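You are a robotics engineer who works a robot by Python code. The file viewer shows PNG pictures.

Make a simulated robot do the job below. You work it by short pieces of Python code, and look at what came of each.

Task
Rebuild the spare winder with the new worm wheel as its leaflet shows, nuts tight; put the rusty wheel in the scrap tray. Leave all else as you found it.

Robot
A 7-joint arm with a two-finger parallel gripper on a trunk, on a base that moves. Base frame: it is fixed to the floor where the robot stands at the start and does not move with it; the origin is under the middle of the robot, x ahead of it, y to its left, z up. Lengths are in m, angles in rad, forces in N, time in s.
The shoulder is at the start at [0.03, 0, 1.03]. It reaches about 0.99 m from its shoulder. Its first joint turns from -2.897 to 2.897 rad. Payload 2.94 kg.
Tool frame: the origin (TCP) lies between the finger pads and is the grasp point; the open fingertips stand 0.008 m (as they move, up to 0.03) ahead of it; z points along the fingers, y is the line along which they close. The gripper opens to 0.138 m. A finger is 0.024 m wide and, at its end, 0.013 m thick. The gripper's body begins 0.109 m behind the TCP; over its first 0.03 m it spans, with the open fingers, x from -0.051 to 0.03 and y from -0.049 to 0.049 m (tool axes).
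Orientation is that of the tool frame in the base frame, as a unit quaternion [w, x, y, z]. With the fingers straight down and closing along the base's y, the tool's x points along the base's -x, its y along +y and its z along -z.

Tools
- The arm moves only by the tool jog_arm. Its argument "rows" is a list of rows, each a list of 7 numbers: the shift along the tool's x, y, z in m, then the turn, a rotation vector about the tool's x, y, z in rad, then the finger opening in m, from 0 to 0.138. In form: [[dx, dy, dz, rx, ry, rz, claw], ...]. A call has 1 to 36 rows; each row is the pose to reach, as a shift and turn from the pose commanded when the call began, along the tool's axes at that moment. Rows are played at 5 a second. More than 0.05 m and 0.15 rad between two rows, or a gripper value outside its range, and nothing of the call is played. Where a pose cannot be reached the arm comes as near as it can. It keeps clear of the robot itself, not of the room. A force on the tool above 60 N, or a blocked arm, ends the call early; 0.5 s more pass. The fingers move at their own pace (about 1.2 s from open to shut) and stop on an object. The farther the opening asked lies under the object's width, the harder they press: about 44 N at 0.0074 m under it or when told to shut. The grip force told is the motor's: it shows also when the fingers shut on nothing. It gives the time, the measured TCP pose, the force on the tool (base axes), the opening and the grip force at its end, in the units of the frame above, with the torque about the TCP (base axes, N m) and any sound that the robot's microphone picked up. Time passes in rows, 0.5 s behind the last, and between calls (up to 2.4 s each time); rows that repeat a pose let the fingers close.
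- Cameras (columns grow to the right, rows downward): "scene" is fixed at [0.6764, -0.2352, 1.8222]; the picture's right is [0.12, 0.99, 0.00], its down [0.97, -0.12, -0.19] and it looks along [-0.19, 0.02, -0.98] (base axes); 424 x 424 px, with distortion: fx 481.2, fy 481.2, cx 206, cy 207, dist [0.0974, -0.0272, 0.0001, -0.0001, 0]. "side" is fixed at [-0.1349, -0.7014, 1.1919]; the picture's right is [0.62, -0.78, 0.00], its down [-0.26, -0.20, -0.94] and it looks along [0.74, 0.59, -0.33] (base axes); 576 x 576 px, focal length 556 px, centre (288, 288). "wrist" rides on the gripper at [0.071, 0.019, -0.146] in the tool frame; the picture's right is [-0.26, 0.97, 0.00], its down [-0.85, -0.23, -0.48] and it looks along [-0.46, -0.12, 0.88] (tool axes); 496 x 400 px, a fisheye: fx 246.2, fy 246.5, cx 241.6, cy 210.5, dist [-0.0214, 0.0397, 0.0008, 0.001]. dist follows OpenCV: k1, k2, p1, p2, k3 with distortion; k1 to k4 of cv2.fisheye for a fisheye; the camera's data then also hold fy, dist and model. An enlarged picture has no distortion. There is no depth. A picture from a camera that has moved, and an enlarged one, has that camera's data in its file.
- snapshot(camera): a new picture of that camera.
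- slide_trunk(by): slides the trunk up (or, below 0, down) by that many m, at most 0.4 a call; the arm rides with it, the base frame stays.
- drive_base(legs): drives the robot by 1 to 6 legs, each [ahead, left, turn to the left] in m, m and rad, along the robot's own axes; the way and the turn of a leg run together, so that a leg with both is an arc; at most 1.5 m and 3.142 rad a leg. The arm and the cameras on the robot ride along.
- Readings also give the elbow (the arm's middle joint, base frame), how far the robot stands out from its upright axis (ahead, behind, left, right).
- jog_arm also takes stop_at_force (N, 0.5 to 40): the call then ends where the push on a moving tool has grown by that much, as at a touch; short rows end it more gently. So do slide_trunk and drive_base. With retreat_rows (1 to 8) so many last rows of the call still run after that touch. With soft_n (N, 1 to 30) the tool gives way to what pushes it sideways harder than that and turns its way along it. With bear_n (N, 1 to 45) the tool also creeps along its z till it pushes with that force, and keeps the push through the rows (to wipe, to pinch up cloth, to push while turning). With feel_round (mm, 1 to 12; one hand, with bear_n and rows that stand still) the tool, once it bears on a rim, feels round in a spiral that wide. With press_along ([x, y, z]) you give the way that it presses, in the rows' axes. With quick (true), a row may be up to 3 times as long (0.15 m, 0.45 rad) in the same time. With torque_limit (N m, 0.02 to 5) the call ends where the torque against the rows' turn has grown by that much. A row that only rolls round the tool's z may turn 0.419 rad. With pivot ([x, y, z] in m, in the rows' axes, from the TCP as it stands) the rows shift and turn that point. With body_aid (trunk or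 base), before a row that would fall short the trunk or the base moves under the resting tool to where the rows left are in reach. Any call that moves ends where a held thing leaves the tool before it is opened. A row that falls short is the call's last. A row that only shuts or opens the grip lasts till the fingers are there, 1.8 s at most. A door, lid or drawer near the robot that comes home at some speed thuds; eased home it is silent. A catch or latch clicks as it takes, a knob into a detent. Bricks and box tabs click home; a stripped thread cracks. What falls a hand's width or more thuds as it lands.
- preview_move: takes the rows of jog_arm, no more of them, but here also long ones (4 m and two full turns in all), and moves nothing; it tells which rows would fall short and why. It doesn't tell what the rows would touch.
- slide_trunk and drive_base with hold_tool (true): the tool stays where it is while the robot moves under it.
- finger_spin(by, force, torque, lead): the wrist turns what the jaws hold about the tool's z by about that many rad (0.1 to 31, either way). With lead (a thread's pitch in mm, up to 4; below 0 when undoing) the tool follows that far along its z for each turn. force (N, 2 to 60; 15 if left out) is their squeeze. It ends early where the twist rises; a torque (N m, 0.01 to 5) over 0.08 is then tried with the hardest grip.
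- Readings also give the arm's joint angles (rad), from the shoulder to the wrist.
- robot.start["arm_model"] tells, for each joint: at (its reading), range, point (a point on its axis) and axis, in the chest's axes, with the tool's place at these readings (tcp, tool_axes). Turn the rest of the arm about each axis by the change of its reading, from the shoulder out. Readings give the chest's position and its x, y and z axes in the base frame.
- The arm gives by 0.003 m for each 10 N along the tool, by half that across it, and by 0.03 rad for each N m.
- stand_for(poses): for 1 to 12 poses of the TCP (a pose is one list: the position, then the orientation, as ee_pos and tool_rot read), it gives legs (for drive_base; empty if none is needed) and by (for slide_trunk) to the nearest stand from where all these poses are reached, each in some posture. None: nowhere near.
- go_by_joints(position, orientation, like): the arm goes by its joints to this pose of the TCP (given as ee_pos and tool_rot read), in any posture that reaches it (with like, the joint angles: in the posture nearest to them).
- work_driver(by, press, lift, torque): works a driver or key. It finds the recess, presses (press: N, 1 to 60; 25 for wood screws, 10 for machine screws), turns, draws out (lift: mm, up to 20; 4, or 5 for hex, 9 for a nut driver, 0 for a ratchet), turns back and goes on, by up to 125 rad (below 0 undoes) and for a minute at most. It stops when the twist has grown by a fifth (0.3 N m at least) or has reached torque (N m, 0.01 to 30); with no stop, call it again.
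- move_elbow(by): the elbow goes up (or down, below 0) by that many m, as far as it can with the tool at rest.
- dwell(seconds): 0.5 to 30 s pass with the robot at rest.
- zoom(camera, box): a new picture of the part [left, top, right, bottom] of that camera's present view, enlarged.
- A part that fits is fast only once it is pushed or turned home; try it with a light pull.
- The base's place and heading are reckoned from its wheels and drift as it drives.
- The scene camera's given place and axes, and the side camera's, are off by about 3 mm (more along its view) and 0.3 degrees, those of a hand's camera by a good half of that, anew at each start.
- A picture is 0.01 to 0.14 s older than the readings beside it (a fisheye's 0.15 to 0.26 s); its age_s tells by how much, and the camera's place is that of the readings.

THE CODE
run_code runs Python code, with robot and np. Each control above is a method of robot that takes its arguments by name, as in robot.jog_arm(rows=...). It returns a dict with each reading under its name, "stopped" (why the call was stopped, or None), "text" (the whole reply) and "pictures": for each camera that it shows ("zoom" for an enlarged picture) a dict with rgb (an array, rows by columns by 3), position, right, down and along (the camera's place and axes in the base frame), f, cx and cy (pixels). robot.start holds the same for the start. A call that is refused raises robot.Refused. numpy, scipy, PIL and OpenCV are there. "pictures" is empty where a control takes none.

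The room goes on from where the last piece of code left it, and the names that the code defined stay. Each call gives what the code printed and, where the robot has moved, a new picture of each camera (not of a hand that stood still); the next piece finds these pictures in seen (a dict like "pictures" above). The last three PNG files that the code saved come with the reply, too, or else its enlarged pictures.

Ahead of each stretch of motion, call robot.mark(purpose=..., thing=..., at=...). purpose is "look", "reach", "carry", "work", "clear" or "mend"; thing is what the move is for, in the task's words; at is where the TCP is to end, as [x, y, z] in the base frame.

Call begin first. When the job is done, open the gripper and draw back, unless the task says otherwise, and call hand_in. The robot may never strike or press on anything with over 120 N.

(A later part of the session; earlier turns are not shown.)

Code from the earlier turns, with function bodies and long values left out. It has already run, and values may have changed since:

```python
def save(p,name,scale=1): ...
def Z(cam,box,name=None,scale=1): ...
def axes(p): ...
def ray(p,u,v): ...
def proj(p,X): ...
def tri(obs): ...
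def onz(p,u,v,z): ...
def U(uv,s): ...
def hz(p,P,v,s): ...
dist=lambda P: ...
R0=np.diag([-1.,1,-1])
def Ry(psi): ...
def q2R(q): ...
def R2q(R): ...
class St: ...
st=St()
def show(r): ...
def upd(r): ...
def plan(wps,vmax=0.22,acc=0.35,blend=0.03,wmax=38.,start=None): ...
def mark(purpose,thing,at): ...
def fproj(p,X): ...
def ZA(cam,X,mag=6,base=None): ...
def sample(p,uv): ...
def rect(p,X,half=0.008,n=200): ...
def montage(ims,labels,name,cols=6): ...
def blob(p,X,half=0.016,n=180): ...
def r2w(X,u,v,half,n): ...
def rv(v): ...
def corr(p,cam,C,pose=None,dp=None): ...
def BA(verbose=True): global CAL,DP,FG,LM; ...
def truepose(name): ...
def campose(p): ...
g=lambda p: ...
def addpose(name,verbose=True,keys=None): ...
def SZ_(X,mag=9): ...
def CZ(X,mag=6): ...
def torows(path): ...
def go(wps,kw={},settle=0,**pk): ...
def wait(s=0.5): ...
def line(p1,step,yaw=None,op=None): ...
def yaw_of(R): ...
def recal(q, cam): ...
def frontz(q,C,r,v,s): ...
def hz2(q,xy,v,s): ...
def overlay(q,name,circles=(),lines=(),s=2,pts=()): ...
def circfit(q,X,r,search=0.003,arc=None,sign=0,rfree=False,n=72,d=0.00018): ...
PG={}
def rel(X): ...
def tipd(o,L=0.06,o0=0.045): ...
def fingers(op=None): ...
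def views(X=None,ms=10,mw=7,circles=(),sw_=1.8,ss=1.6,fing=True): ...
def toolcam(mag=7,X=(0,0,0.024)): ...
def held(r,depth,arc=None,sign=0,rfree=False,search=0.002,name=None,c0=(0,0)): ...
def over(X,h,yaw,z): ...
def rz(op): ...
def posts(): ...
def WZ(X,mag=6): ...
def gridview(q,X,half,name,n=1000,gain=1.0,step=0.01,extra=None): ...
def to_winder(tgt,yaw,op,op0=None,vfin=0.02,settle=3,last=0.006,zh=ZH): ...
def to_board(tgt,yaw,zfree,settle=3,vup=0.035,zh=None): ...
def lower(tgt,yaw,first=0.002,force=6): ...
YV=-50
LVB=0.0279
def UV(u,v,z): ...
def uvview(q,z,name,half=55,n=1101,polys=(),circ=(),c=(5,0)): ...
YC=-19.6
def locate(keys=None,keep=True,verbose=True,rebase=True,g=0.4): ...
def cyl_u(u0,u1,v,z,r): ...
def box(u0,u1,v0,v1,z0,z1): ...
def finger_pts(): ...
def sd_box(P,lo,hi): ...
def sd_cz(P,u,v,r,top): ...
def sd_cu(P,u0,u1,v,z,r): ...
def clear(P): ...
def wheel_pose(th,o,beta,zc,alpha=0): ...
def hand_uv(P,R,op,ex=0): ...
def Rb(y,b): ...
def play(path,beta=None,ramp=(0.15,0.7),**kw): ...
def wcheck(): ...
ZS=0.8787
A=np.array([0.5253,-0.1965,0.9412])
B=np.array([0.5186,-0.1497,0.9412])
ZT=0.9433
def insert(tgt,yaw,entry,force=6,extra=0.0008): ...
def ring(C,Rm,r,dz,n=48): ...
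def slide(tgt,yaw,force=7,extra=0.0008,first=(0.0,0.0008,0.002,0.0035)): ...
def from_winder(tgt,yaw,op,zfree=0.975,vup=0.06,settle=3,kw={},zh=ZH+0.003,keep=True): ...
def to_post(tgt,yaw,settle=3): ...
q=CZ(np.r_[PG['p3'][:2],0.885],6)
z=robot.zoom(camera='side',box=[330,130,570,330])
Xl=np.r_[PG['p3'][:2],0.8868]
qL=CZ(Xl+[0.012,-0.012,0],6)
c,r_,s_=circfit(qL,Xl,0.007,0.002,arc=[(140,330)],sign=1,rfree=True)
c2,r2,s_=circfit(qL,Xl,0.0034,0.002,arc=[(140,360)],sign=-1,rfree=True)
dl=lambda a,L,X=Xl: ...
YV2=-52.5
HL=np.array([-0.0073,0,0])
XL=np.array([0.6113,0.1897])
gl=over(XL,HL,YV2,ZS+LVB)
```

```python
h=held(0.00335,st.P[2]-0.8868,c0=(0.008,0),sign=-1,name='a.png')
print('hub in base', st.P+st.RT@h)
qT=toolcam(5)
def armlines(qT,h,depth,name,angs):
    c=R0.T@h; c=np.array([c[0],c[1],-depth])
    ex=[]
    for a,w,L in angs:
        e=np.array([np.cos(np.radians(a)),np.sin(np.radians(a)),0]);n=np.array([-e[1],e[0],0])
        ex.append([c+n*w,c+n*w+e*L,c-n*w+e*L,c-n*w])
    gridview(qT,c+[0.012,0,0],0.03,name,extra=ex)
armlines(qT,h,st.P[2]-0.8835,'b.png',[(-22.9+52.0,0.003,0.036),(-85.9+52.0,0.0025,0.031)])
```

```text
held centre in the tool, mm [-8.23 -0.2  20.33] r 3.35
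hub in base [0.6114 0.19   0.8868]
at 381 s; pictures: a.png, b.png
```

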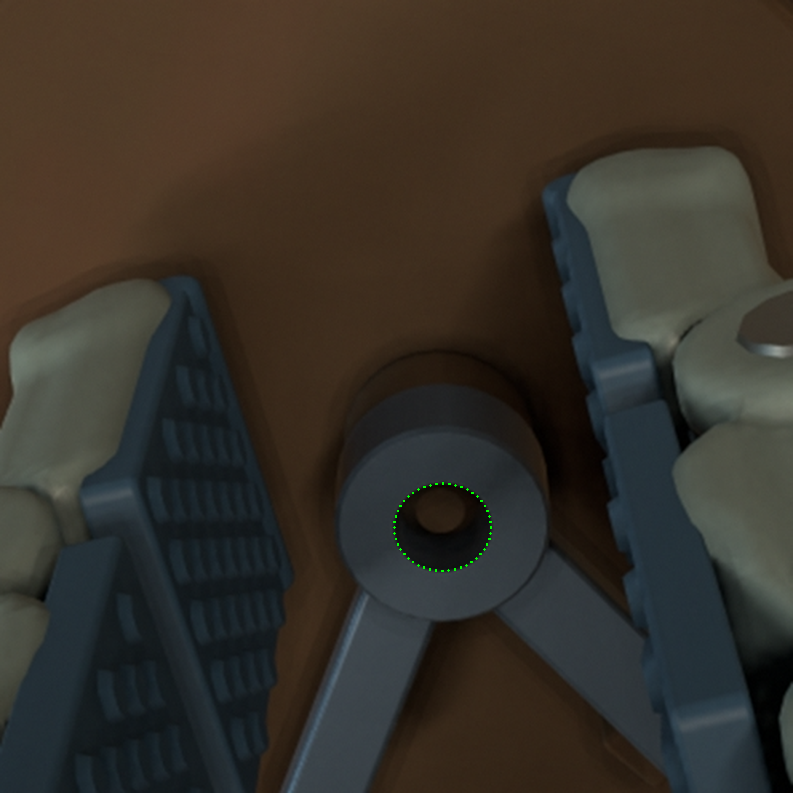

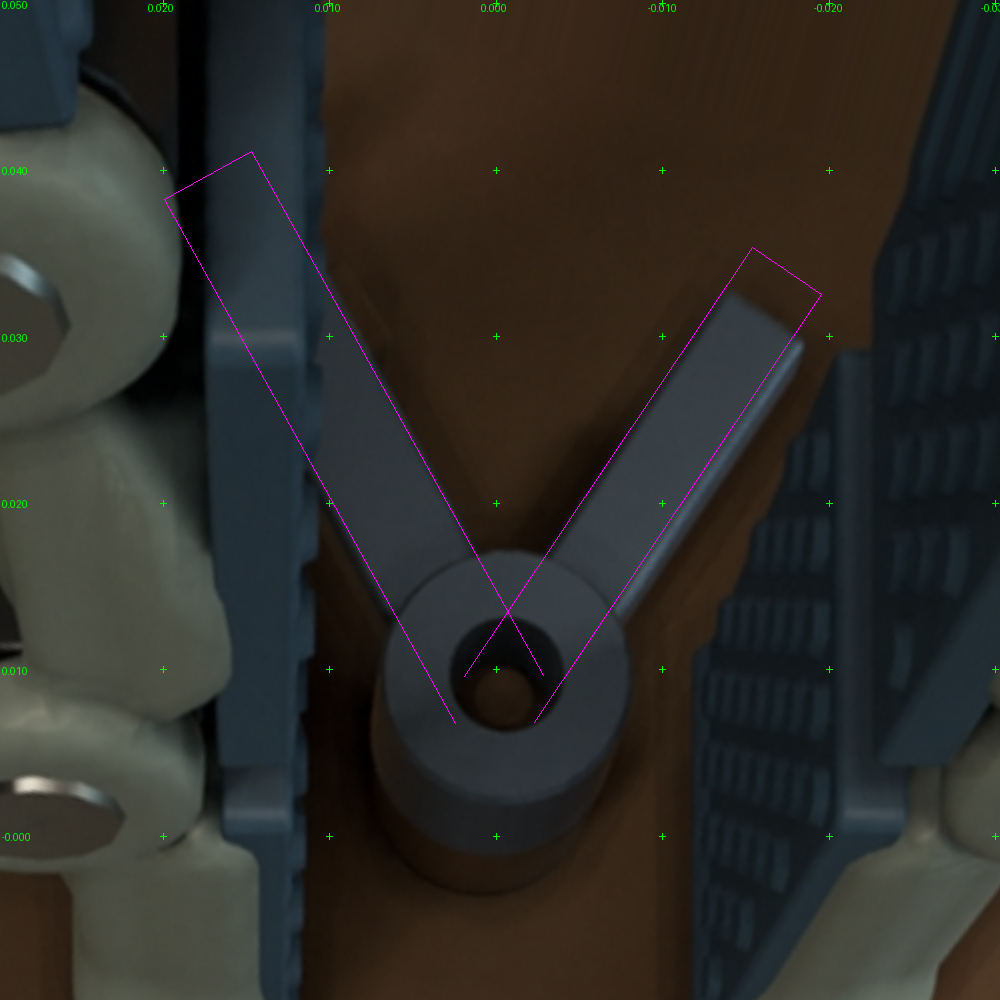

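```python
XL=np.array([0.6114,0.1900]);HL=np.array([-0.0074,0,0])
gl=over(XL,HL,YV2,ZS+LVB)
mark('reach','lever',gl)
r=play([(gl,YV2,0.0235),(gl,YV2,0.008),(gl,YV2,0.008)])
locate(rebase=False,keep=False)
h=held(0.00335,st.P[2]-0.8868,c0=(0.008,0),sign=-1,name='a.png')
qT=toolcam(5)
armlines(qT,h,st.P[2]-0.8835,'b.png',[(-22.9+52.5,0.003,0.036),(-85.9+52.5,0.0025,0.028)])
```

```text
t 382.0 pos [0.6067, 0.1944, 0.9081] yaw -52.72 lean [-0.0009  0.0027] F [1.0, -0.1, 1.2] T [-0.01, 0.02, 0.0] op 0.014 ff 27.1 stop None
   > joints allow a turn about the tool's z of: [1.92, -4.712]
   rows 3
locate ['s1', 's3', 's4'] of 3 rms 0.09 true [0.6064 0.1961 0.9073] yaw -52.54 lean [0.0013 0.0032] true-cmd [-0.51  0.18  0.75] true-ee [-0.32  1.65 -0.75]
held centre in the tool, mm [-7.73 -0.17 20.55] r 3.35
at 382 s; pictures: scene, wrist, side, a.png, b.png
```

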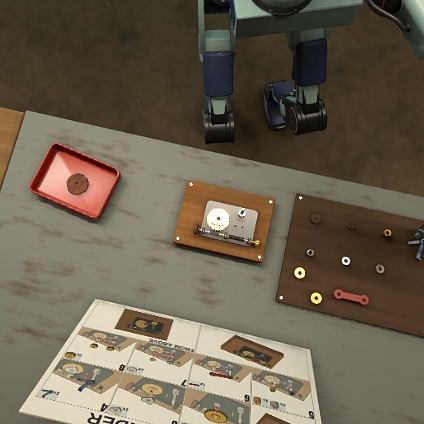

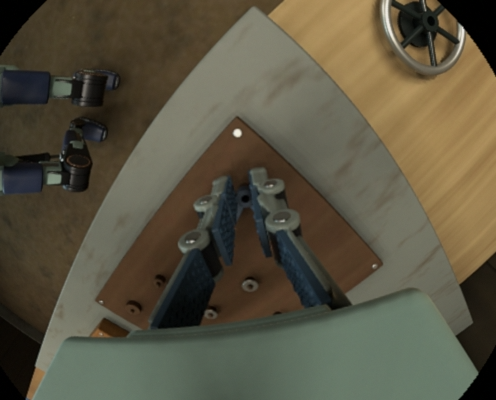

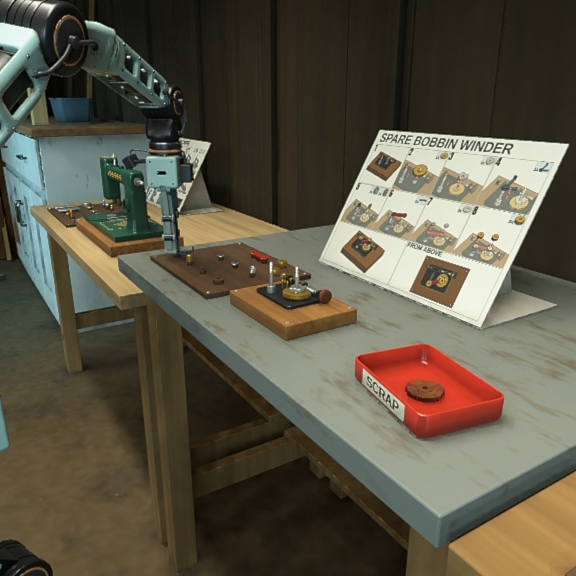

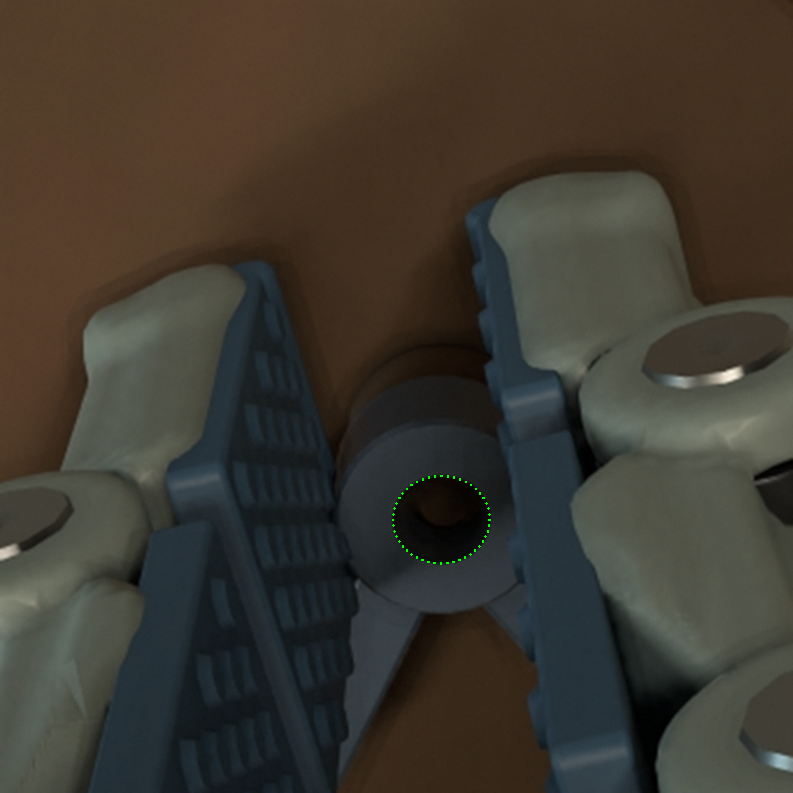

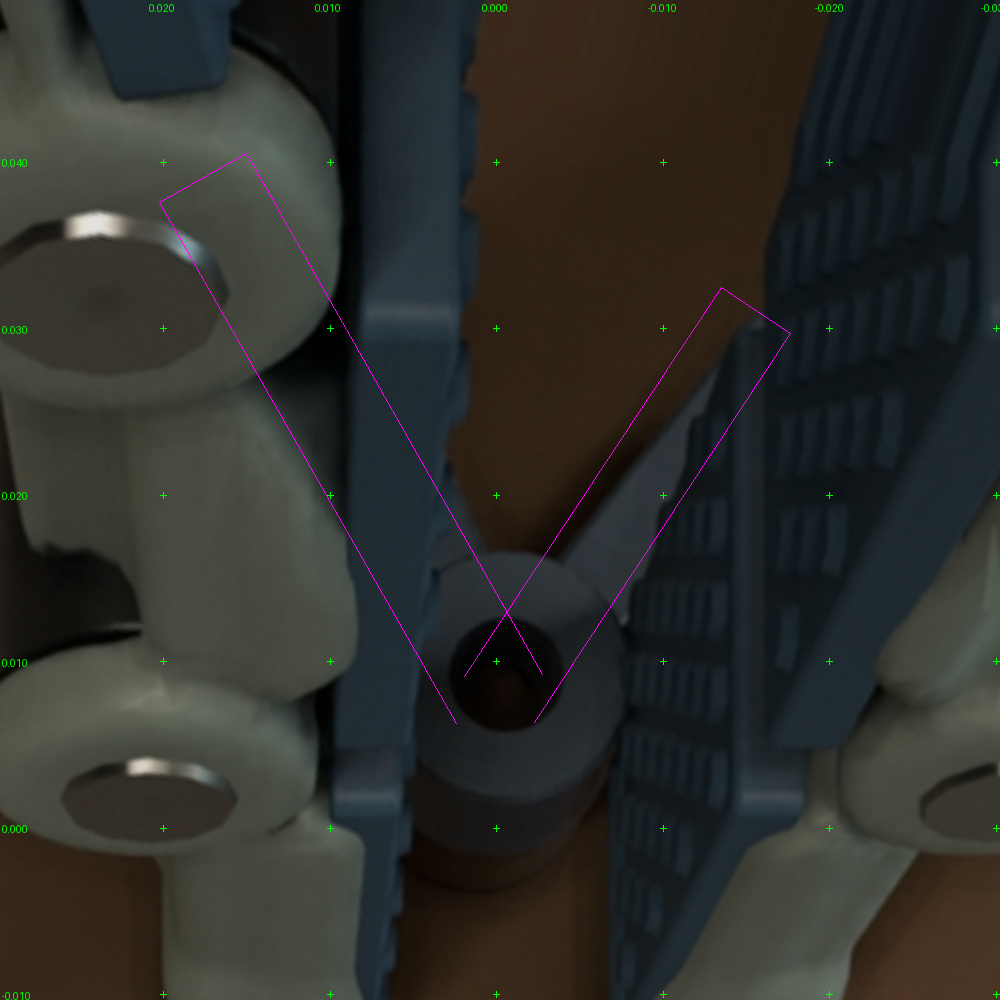

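```python
LVB2=0.0286;YL=-44.0
hl=np.array([-0.0077,-0.0002,0])
hov=over(B,hl,YL,ZT+LVB2+0.004)
mark('carry','lever',over(B,hl,YL,0.9036+LVB2))
r=to_post(hov,YL)
locate()
h=held(0.00335,LVB2-0.0081,c0=(0.008,0),sign=-1,name='c.png')
print('post-bore',np.round((np.r_[B[:2],ZT]-(st.P+st.RT@np.r_[h[:2],LVB2]))*1000,2))
views(np.r_[B[:2]+[0.012,-0.008],0.947],ms=9,mw=5,circles=[(np.r_[B[:2],ZT],0.003)])
```

```text
t 385.9 pos [0.5127, -0.1458, 0.9785] yaw -44.16 lean [ 0.0011 -0.0026] F [-1.1, -0.2, 0.7] T [0.02, 0.04, -0.01] op 0.014 ff 27.6 stop None
   > mean force: [-0.09, -0.01, -0.39]
   > joints allow a turn about the tool's z of: [2.618, -4.189]
   rows 19
locate ['w1', 'w2', 'w4', 's1', 's2'] of 5 rms 0.27 true [ 0.513  -0.1447  0.9779] yaw -44.24 lean [ 0.004  -0.0012] true-cmd [-0.22 -0.48  1.98] true-ee [ 0.28  1.11 -0.62]
held centre in the tool, mm [-6.07  1.97 20.5 ] r 3.35
post-bore [-0.21 -2.15 -6.01]
at 386 s; pictures: scene, wrist, side, c.png, b.png, a.png
```

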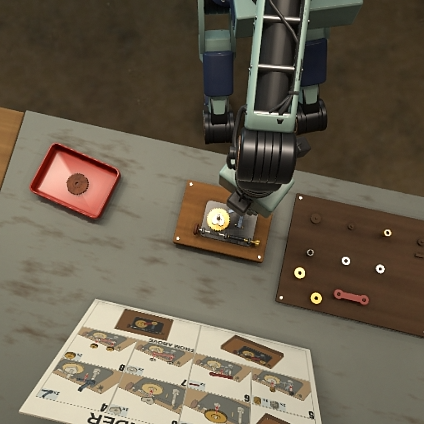

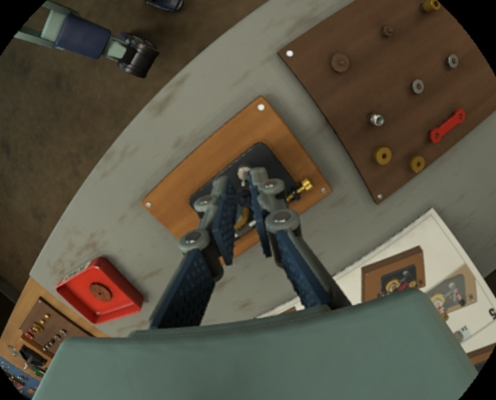

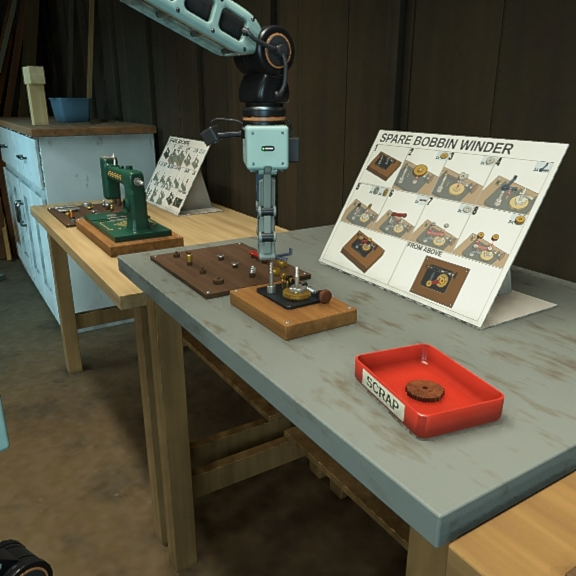

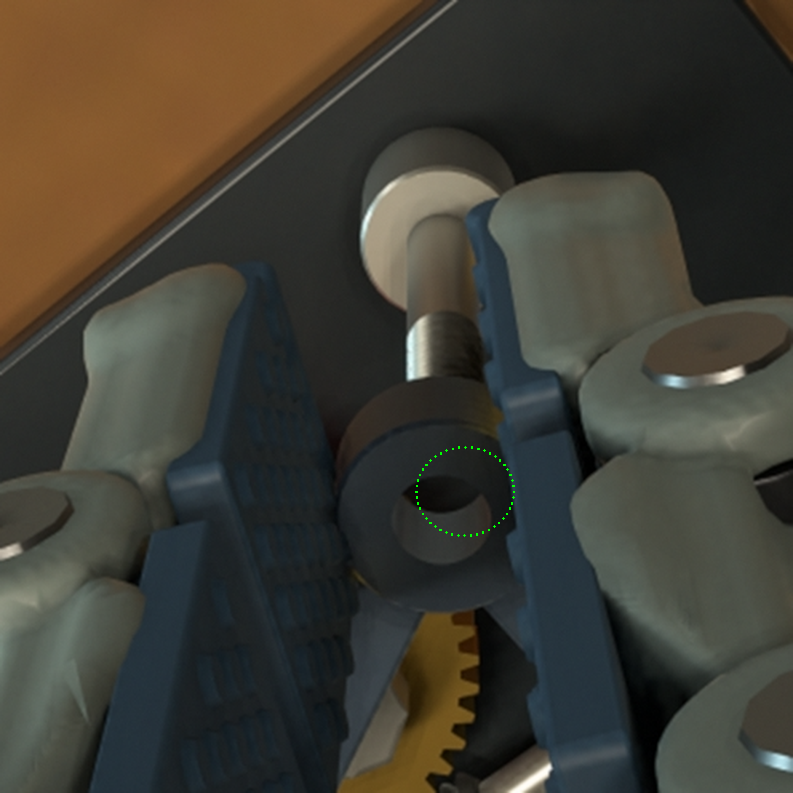

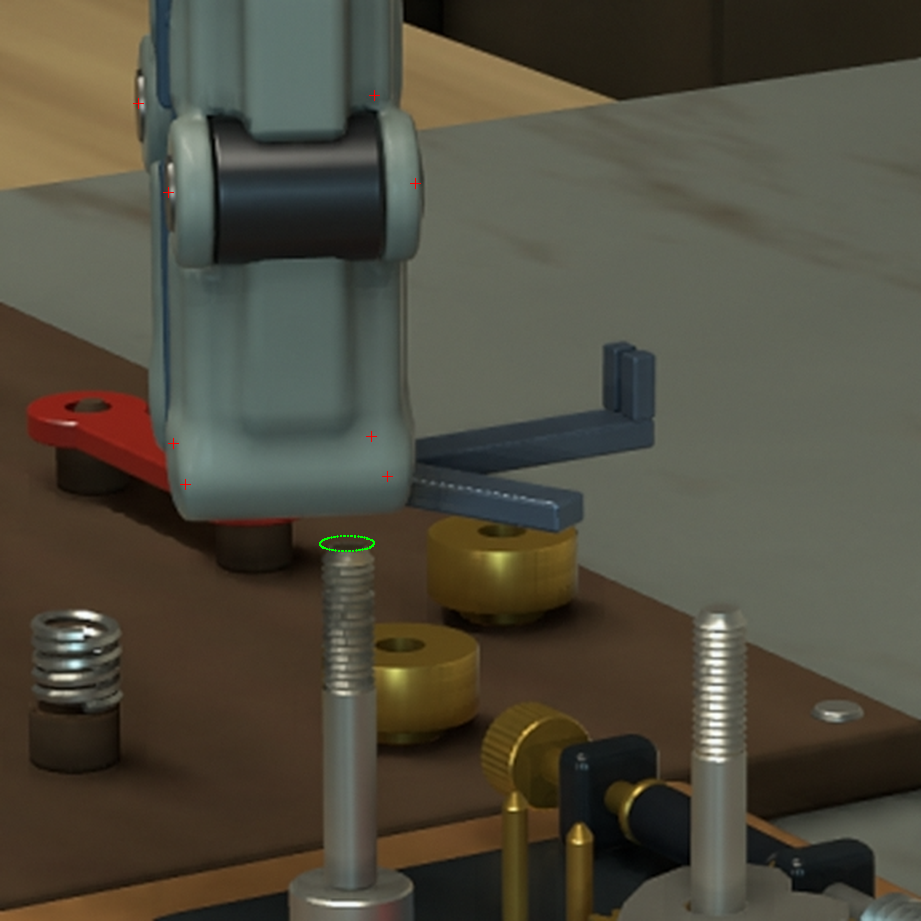

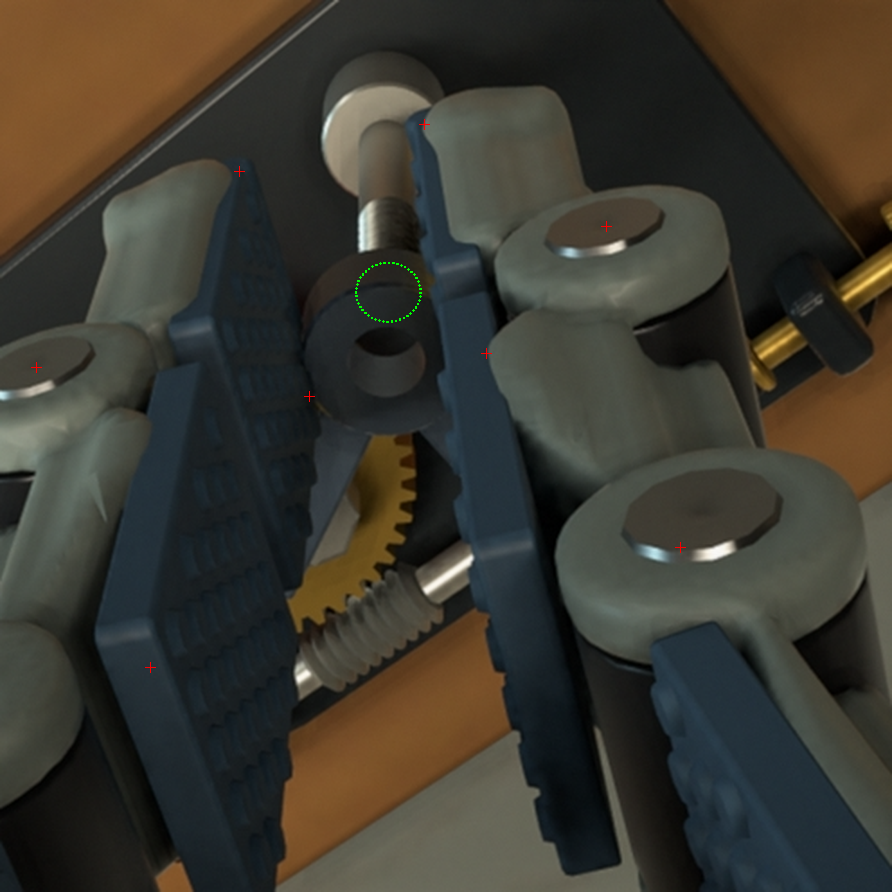

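```python
h=held(0.00335,LVB2-0.0081,c0=(0.0077,-0.0002),sign=0,search=0.0008,name='c.png')
hc=st.P+st.RT@np.r_[h[:2],LVB2]
print('post-bore',np.round((np.r_[B[:2],ZT]-hc)*1000,2))
pm=UV(42.2,4.6,0.9075);print('pins mid dir',np.degrees(np.arctan2(*(pm-B)[[1,0]])),np.linalg.norm((pm-B)[:2]))
def armpoly(c,a,w,L,z):
    e=np.array([np.cos(np.radians(a)),np.sin(np.radians(a)),0]);n=np.array([-e[1],e[0],0]);c=np.r_[c[:2],z]
    return [c+n*w,c+n*w+e*L,c-n*w+e*L,c-n*w]
yy=yaw_of(st.RT)
q=SZ_(np.r_[B[:2]+[0.012,-0.014],0.94],8)
overlay(q,'b.png',[(np.r_[B[:2],ZT],0.002),(np.r_[A[:2],ZT],0.002),(np.r_[B[:2],0.9036],0.007),(UV(35.2,4.6,0.9075),0.0005),(UV(49.2,4.6,0.9075),0.0005)],lines=[armpoly(hc,yy+24.1,0.003,0.036,hc[2]+0.0048),armpoly(hc,yy-38.9,0.0025,0.028,hc[2]+0.0048)],s=1.8)
qT=toolcam(5)
armlines(qT,h,LVB2-0.0048,'a.png',[(24.1,0.003,0.036),(-38.9,0.0025,0.028)])
```

```text
held centre in the tool, mm [-7.73 -0.16 20.5 ] r 3.35
post-bore [ 0.08  0.53 -6.01]
pins mid dir -18.826576933663155 0.026613343063400616
at 386 s; pictures: c.png, b.png, a.png
```

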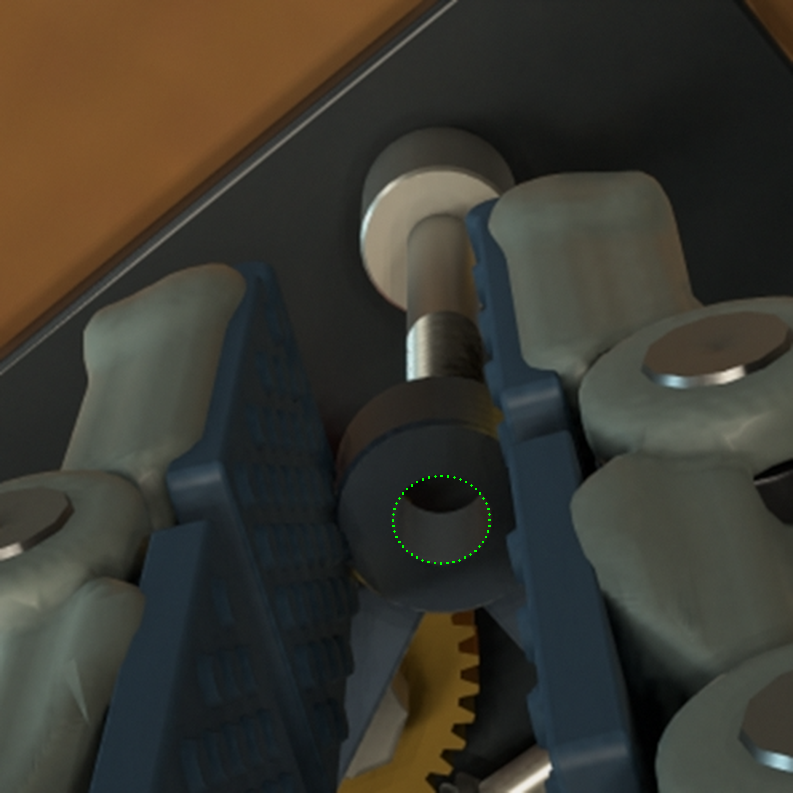

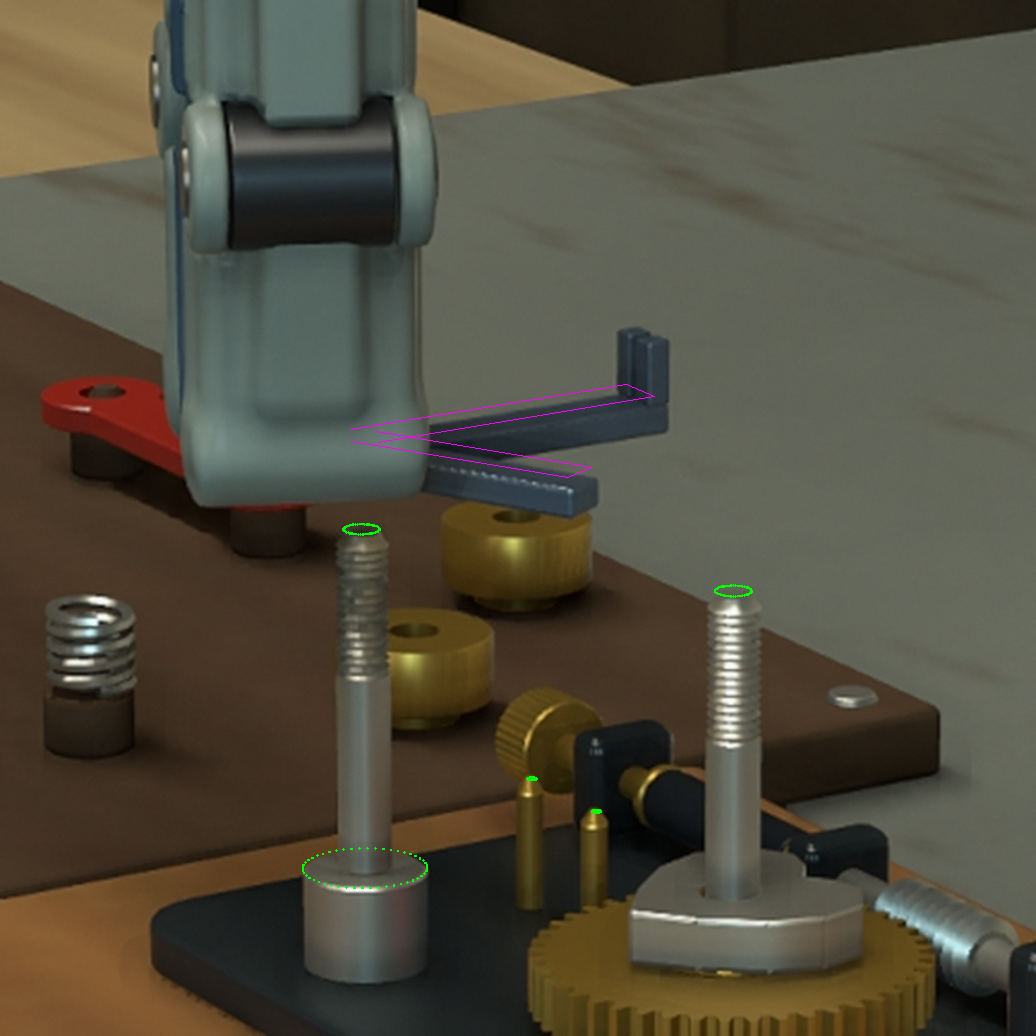

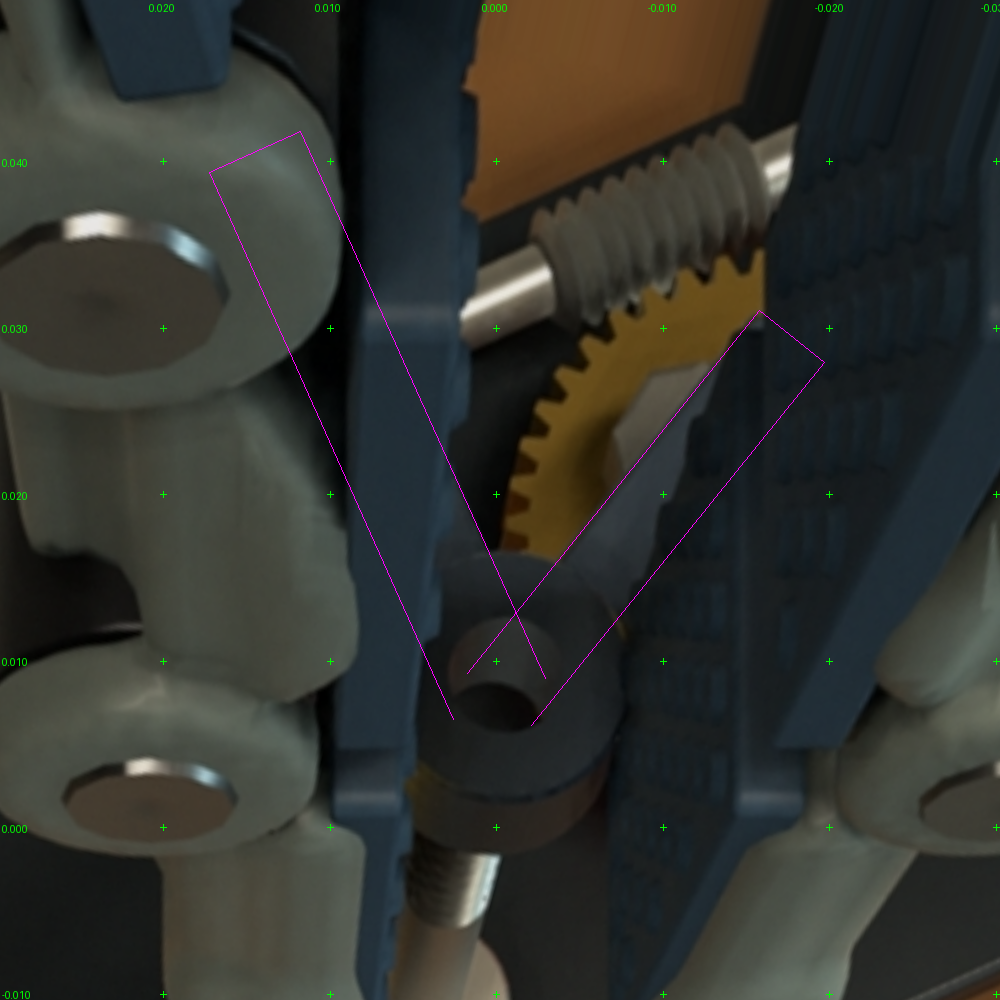

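```python
YL=-43.4;hl=np.r_[h[:2],0]
tgt=over(B,hl,YL,0.9036+LVB2)
def thread_on(tgt,yaw,depth,zb=0.9295,force=6):
    z0=st.cp[2];zs=[z0-0.0003,z0-0.0012];z=zs[-1]
    while z>ZT+depth-0.0035: z-=0.0016;zs.append(z)
    ze=zb+depth;n=max(1,int(np.ceil((z-ze)/0.0042)));zs+=list(np.linspace(z,ze,n+1)[1:])+[ze,ze]
    r=play([(np.r_[tgt[:2],z],yaw,st.op) for z in zs],stop_at_force=force)
    if r['stopped']: st.cp=np.r_[tgt[:2],st.p[2]-0.0006]
    return r
mark('carry','lever',tgt)
r=thread_on(tgt,YL,LVB2)
locate(rebase=False,keep=False)
print('tgt-true',np.round((tgt-st.P)*1000,2))
views(np.r_[B[:2]+[0.012,-0.008],0.925],ms=9,mw=5)
```

```text
t 388.7 pos [0.5127, -0.1434, 0.958] yaw -43.43 lean [ 0.0011 -0.0026] F [1.3, 0.4, -1.0] T [0.01, -0.01, -0.01] op 0.014 ff 27.4 stop None
   > mean force: [1.37, 0.24, 0.06]
   > joints allow a turn about the tool's z of: [2.618, -4.189]
   rows 13
locate ['w1', 'w2', 'w4', 's1', 's2'] of 5 rms 0.22 true [ 0.5127 -0.1442  0.9571] yaw -43.38 lean [0.0044 0.0004] true-cmd [-0.42  0.05 -0.96] true-ee [-0.02 -0.82 -0.86]
tgt-true [  0.42  -0.05 -24.94]
at 389 s; pictures: scene, wrist, side, b.png, a.png
```

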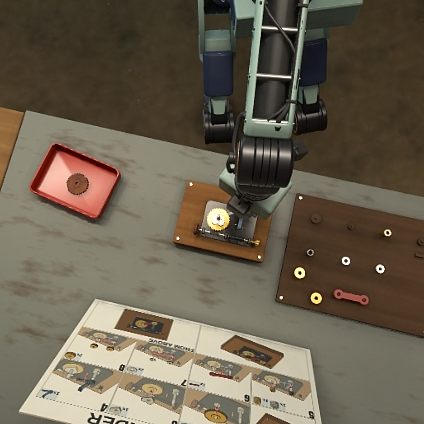

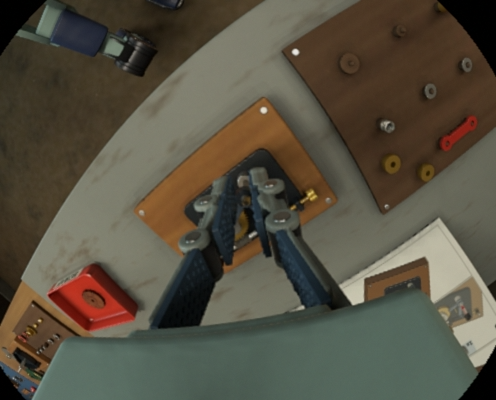

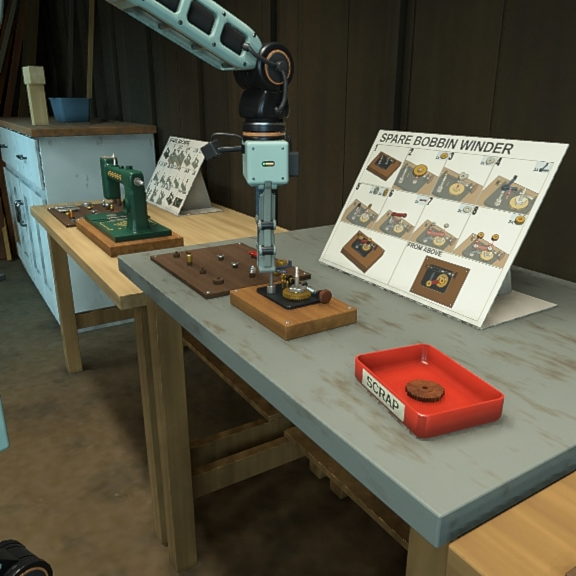

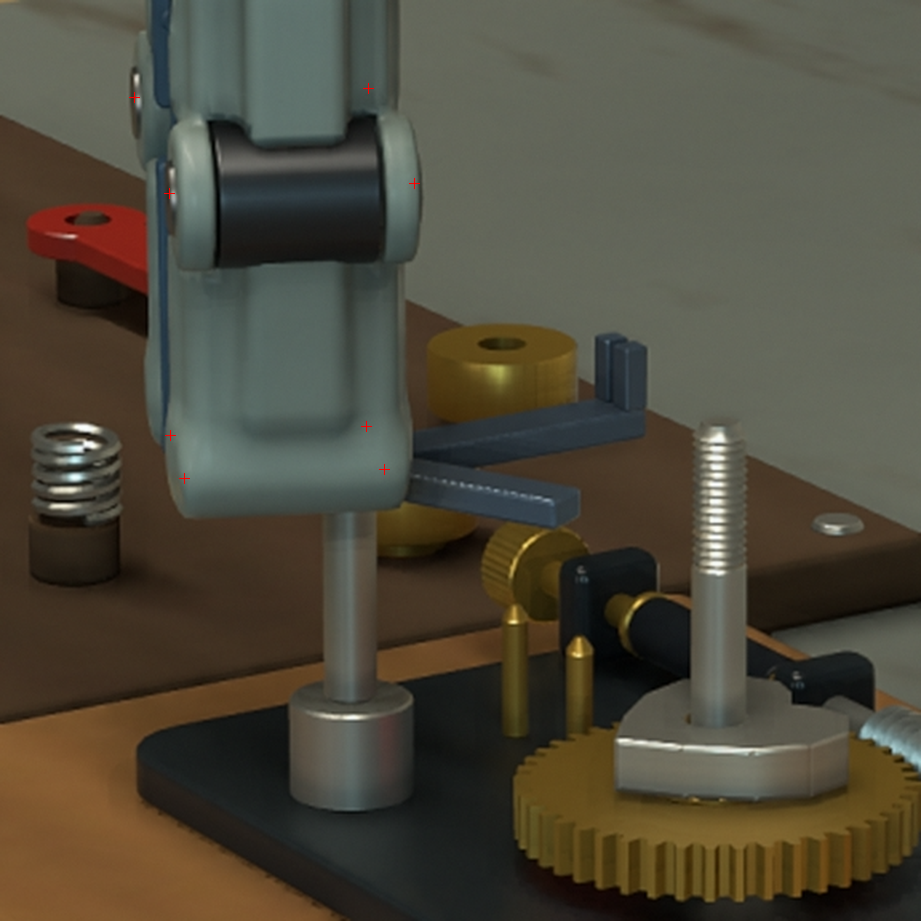

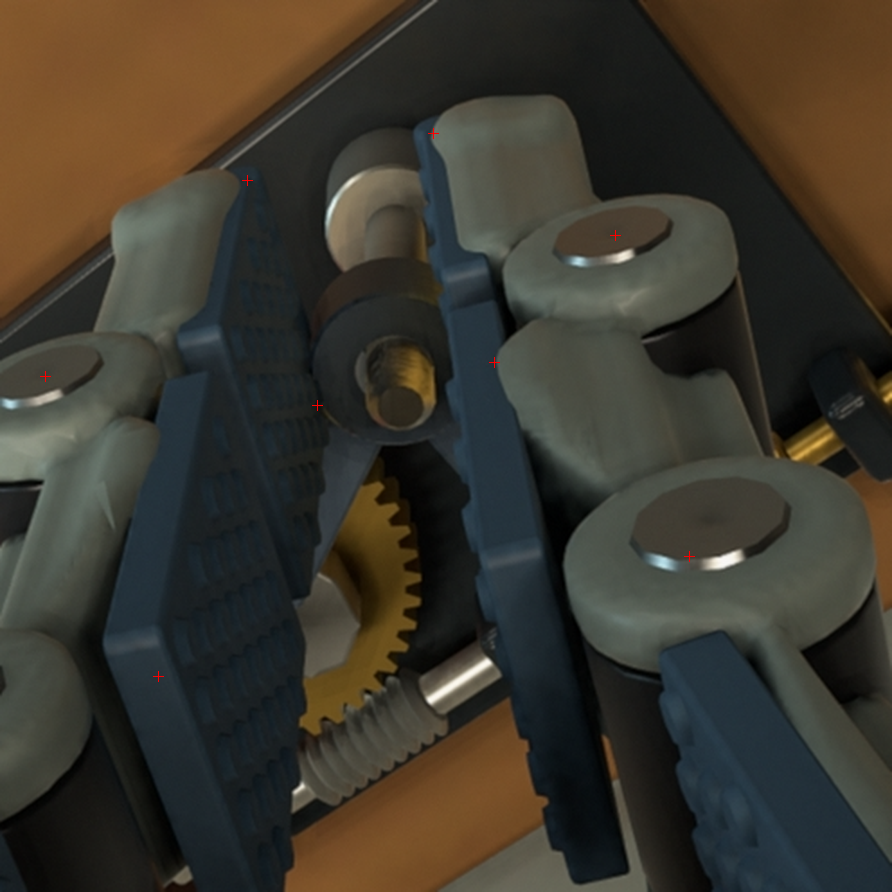

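```python
st.cp=st.P-np.array([1.37,0.24,0])*0.00012
r=slide(tgt,YL,force=6)
locate(rebase=False,keep=False)
print('tgt-true',np.round((tgt-st.P)*1000,2))
views(np.r_[B[:2]+[0.012,-0.008],0.912],ms=10,mw=5)
```

```text
t 390.4 pos [0.5128, -0.1437, 0.9561] yaw -43.43 lean [ 0.0019 -0.0007] F [0.5, -0.1, 0.4] T [0.01, -0.03, 0.01] op 0.014 ff 27.4 stop stopped in row 6: the force on the tool changed by as much as was asked; the commanded pose now lies on the row's line, as far along as the tool got
   > joints allow a turn about the tool's z of: [2.618, -4.189]
   > stopped in row 6: the force on the tool changed by as much as was asked; the commanded pose now lies on the row's line, as far along as the tool got
   rows 12
locate ['w1', 'w2', 'w4', 's1', 's2'] of 5 rms 0.27 true [ 0.5128 -0.1442  0.9551] yaw -43.38 lean [ 0.0032 -0.    ] true-cmd [-0.28  0.11 -0.39] true-ee [ 0.02 -0.46 -0.99]
tgt-true [  0.28  -0.11 -22.91]
at 390 s; pictures: scene, wrist, side, b.png, a.png
```

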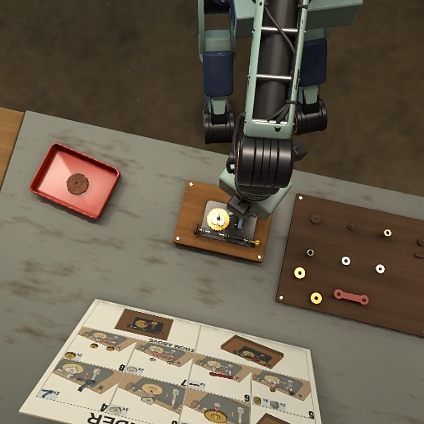

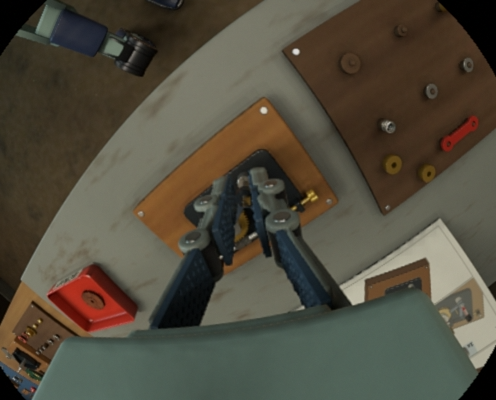

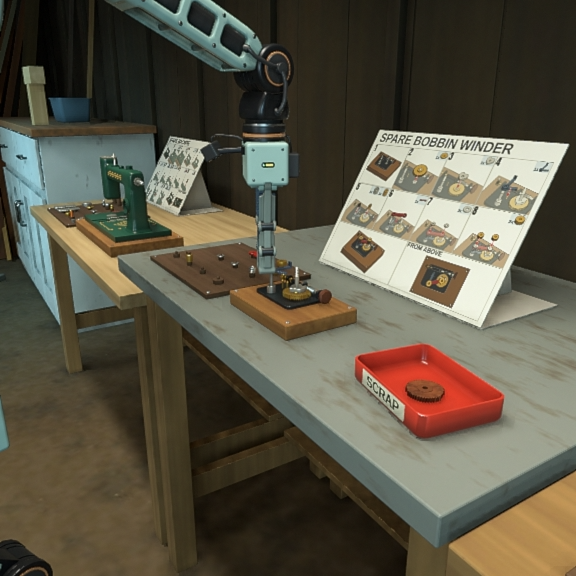

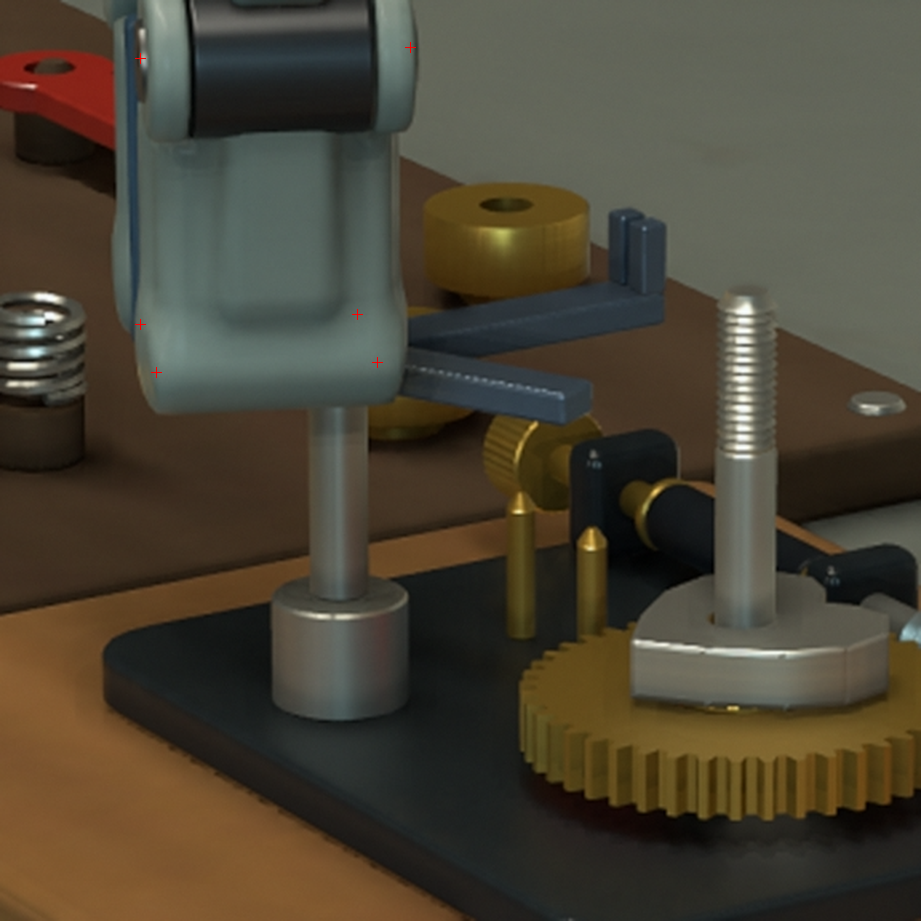

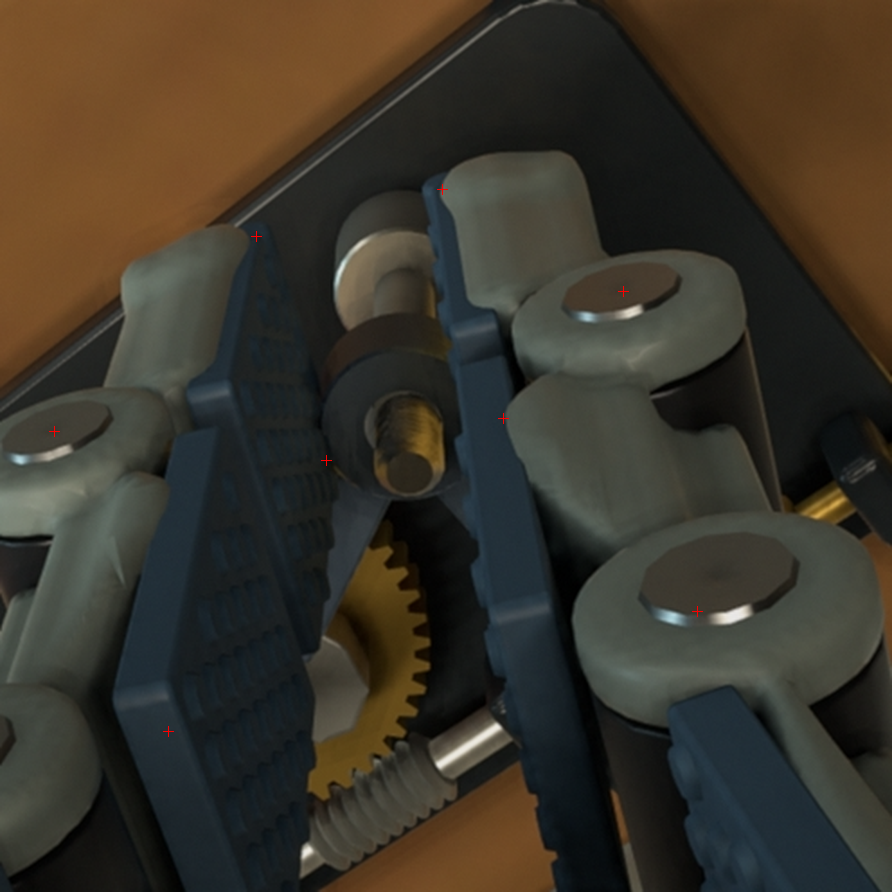

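```python
qT=toolcam(12,X=(-0.0077,0,0.02))
cb,_,s1=circfit(qT,[0.0077,-0.0002,-0.0205],0.00335,0.0008,arc=[(-110,-60),(160,250)],sign=0)
ct,rt,s2=circfit(qT,[0.0077,0,-(st.P[2]-0.9425)],0.002,0.0012,sign=0,rfree=True)
print(cb,ct,rt,s1,s2)
pB=R0.T@(st.RT.T@(np.r_[B[:2],0.9425]-st.P));print('B top by model',pB)
overlay(qT,'a.png',[(cb,0.00335),(ct,rt),([0.0077,-0.0002,-0.0205],0.007,(255,0,0))],s=2)
save(qT,'b.png',2)
```

```text
[ 0.0076 -0.0003 -0.0205] [ 0.0083  0.0001 -0.0126] 0.0019500000000000001 6.3228181820531315 6.729412014731393
B top by model [ 0.008  -0.0001 -0.0126]
at 390 s; pictures: a.png, b.png
```

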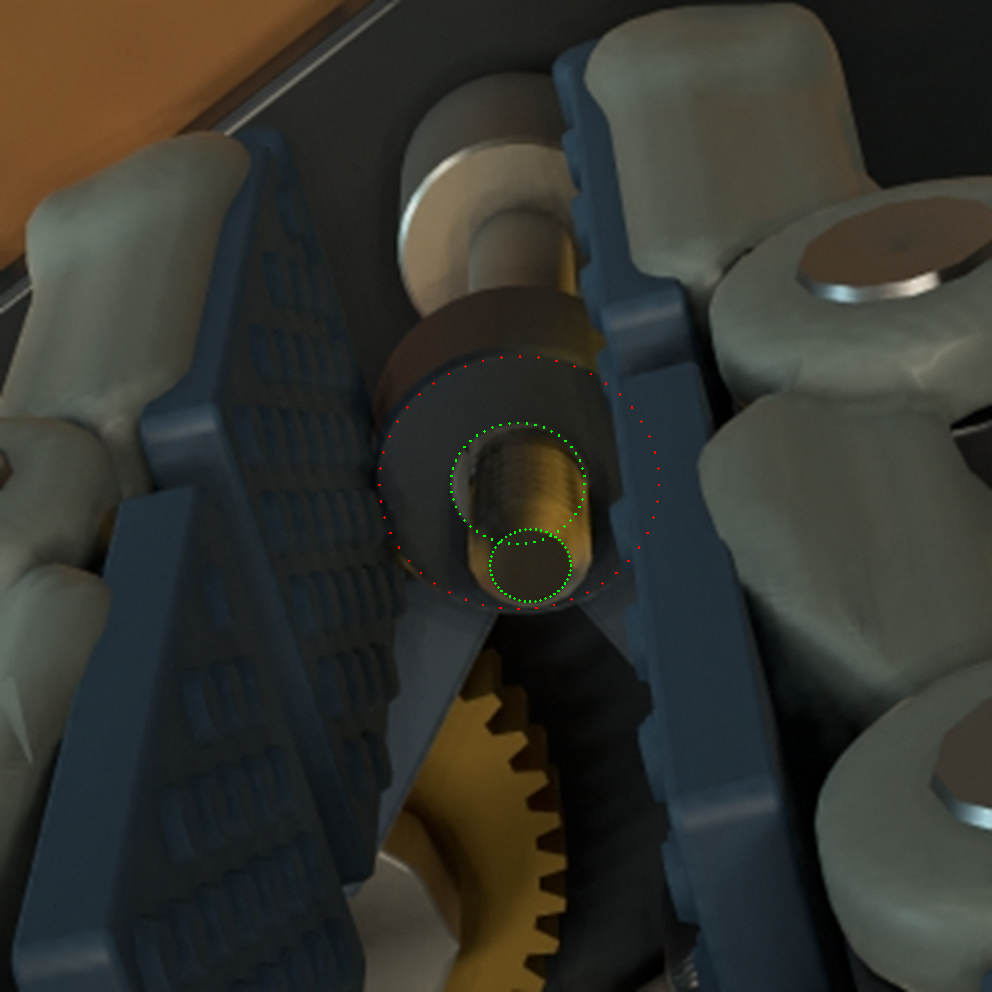

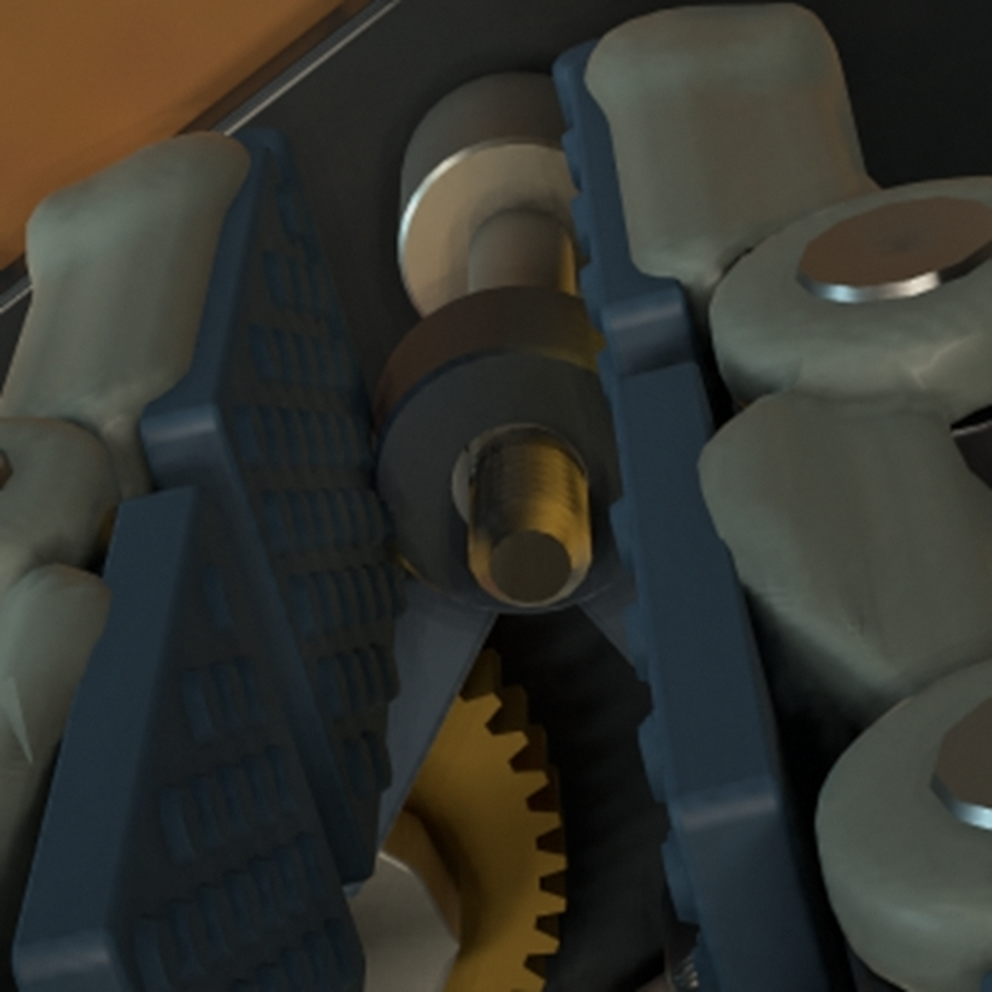

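```python
st.cp=st.P.copy()
tg2=np.r_[st.P[:2]+[0.0006,0.00015],tgt[2]]
r=slide(tg2,YL,force=6,first=(-0.0002,0.0005,0.0018,0.0035))
locate(rebase=False,keep=False)
print('tgt-true',np.round((tgt-st.P)*1000,2))
views(np.r_[B[:2]+[0.012,-0.008],0.912],ms=10,mw=5)
```

```text
t 393.0 pos [0.5132, -0.1436, 0.9318] yaw -43.43 lean [ 0.003  -0.0033] F [-0.4, -0.4, 0.7] T [-0.01, 0.02, -0.03] op 0.014 ff 27.8 stop None
   > joints allow a turn about the tool's z of: [3.316, -4.189]
   rows 12
locate ['w1', 'w2', 'w4', 's1', 's2'] of 5 rms 0.31 true [ 0.5135 -0.144   0.932 ] yaw -43.38 lean [0.003 0.   ] true-cmd [ 0.11 -0.02  0.6 ] true-ee [ 0.33 -0.43  0.2 ]
tgt-true [-0.43 -0.25  0.2 ]
at 393 s; pictures: scene, wrist, side, b.png, a.png
```

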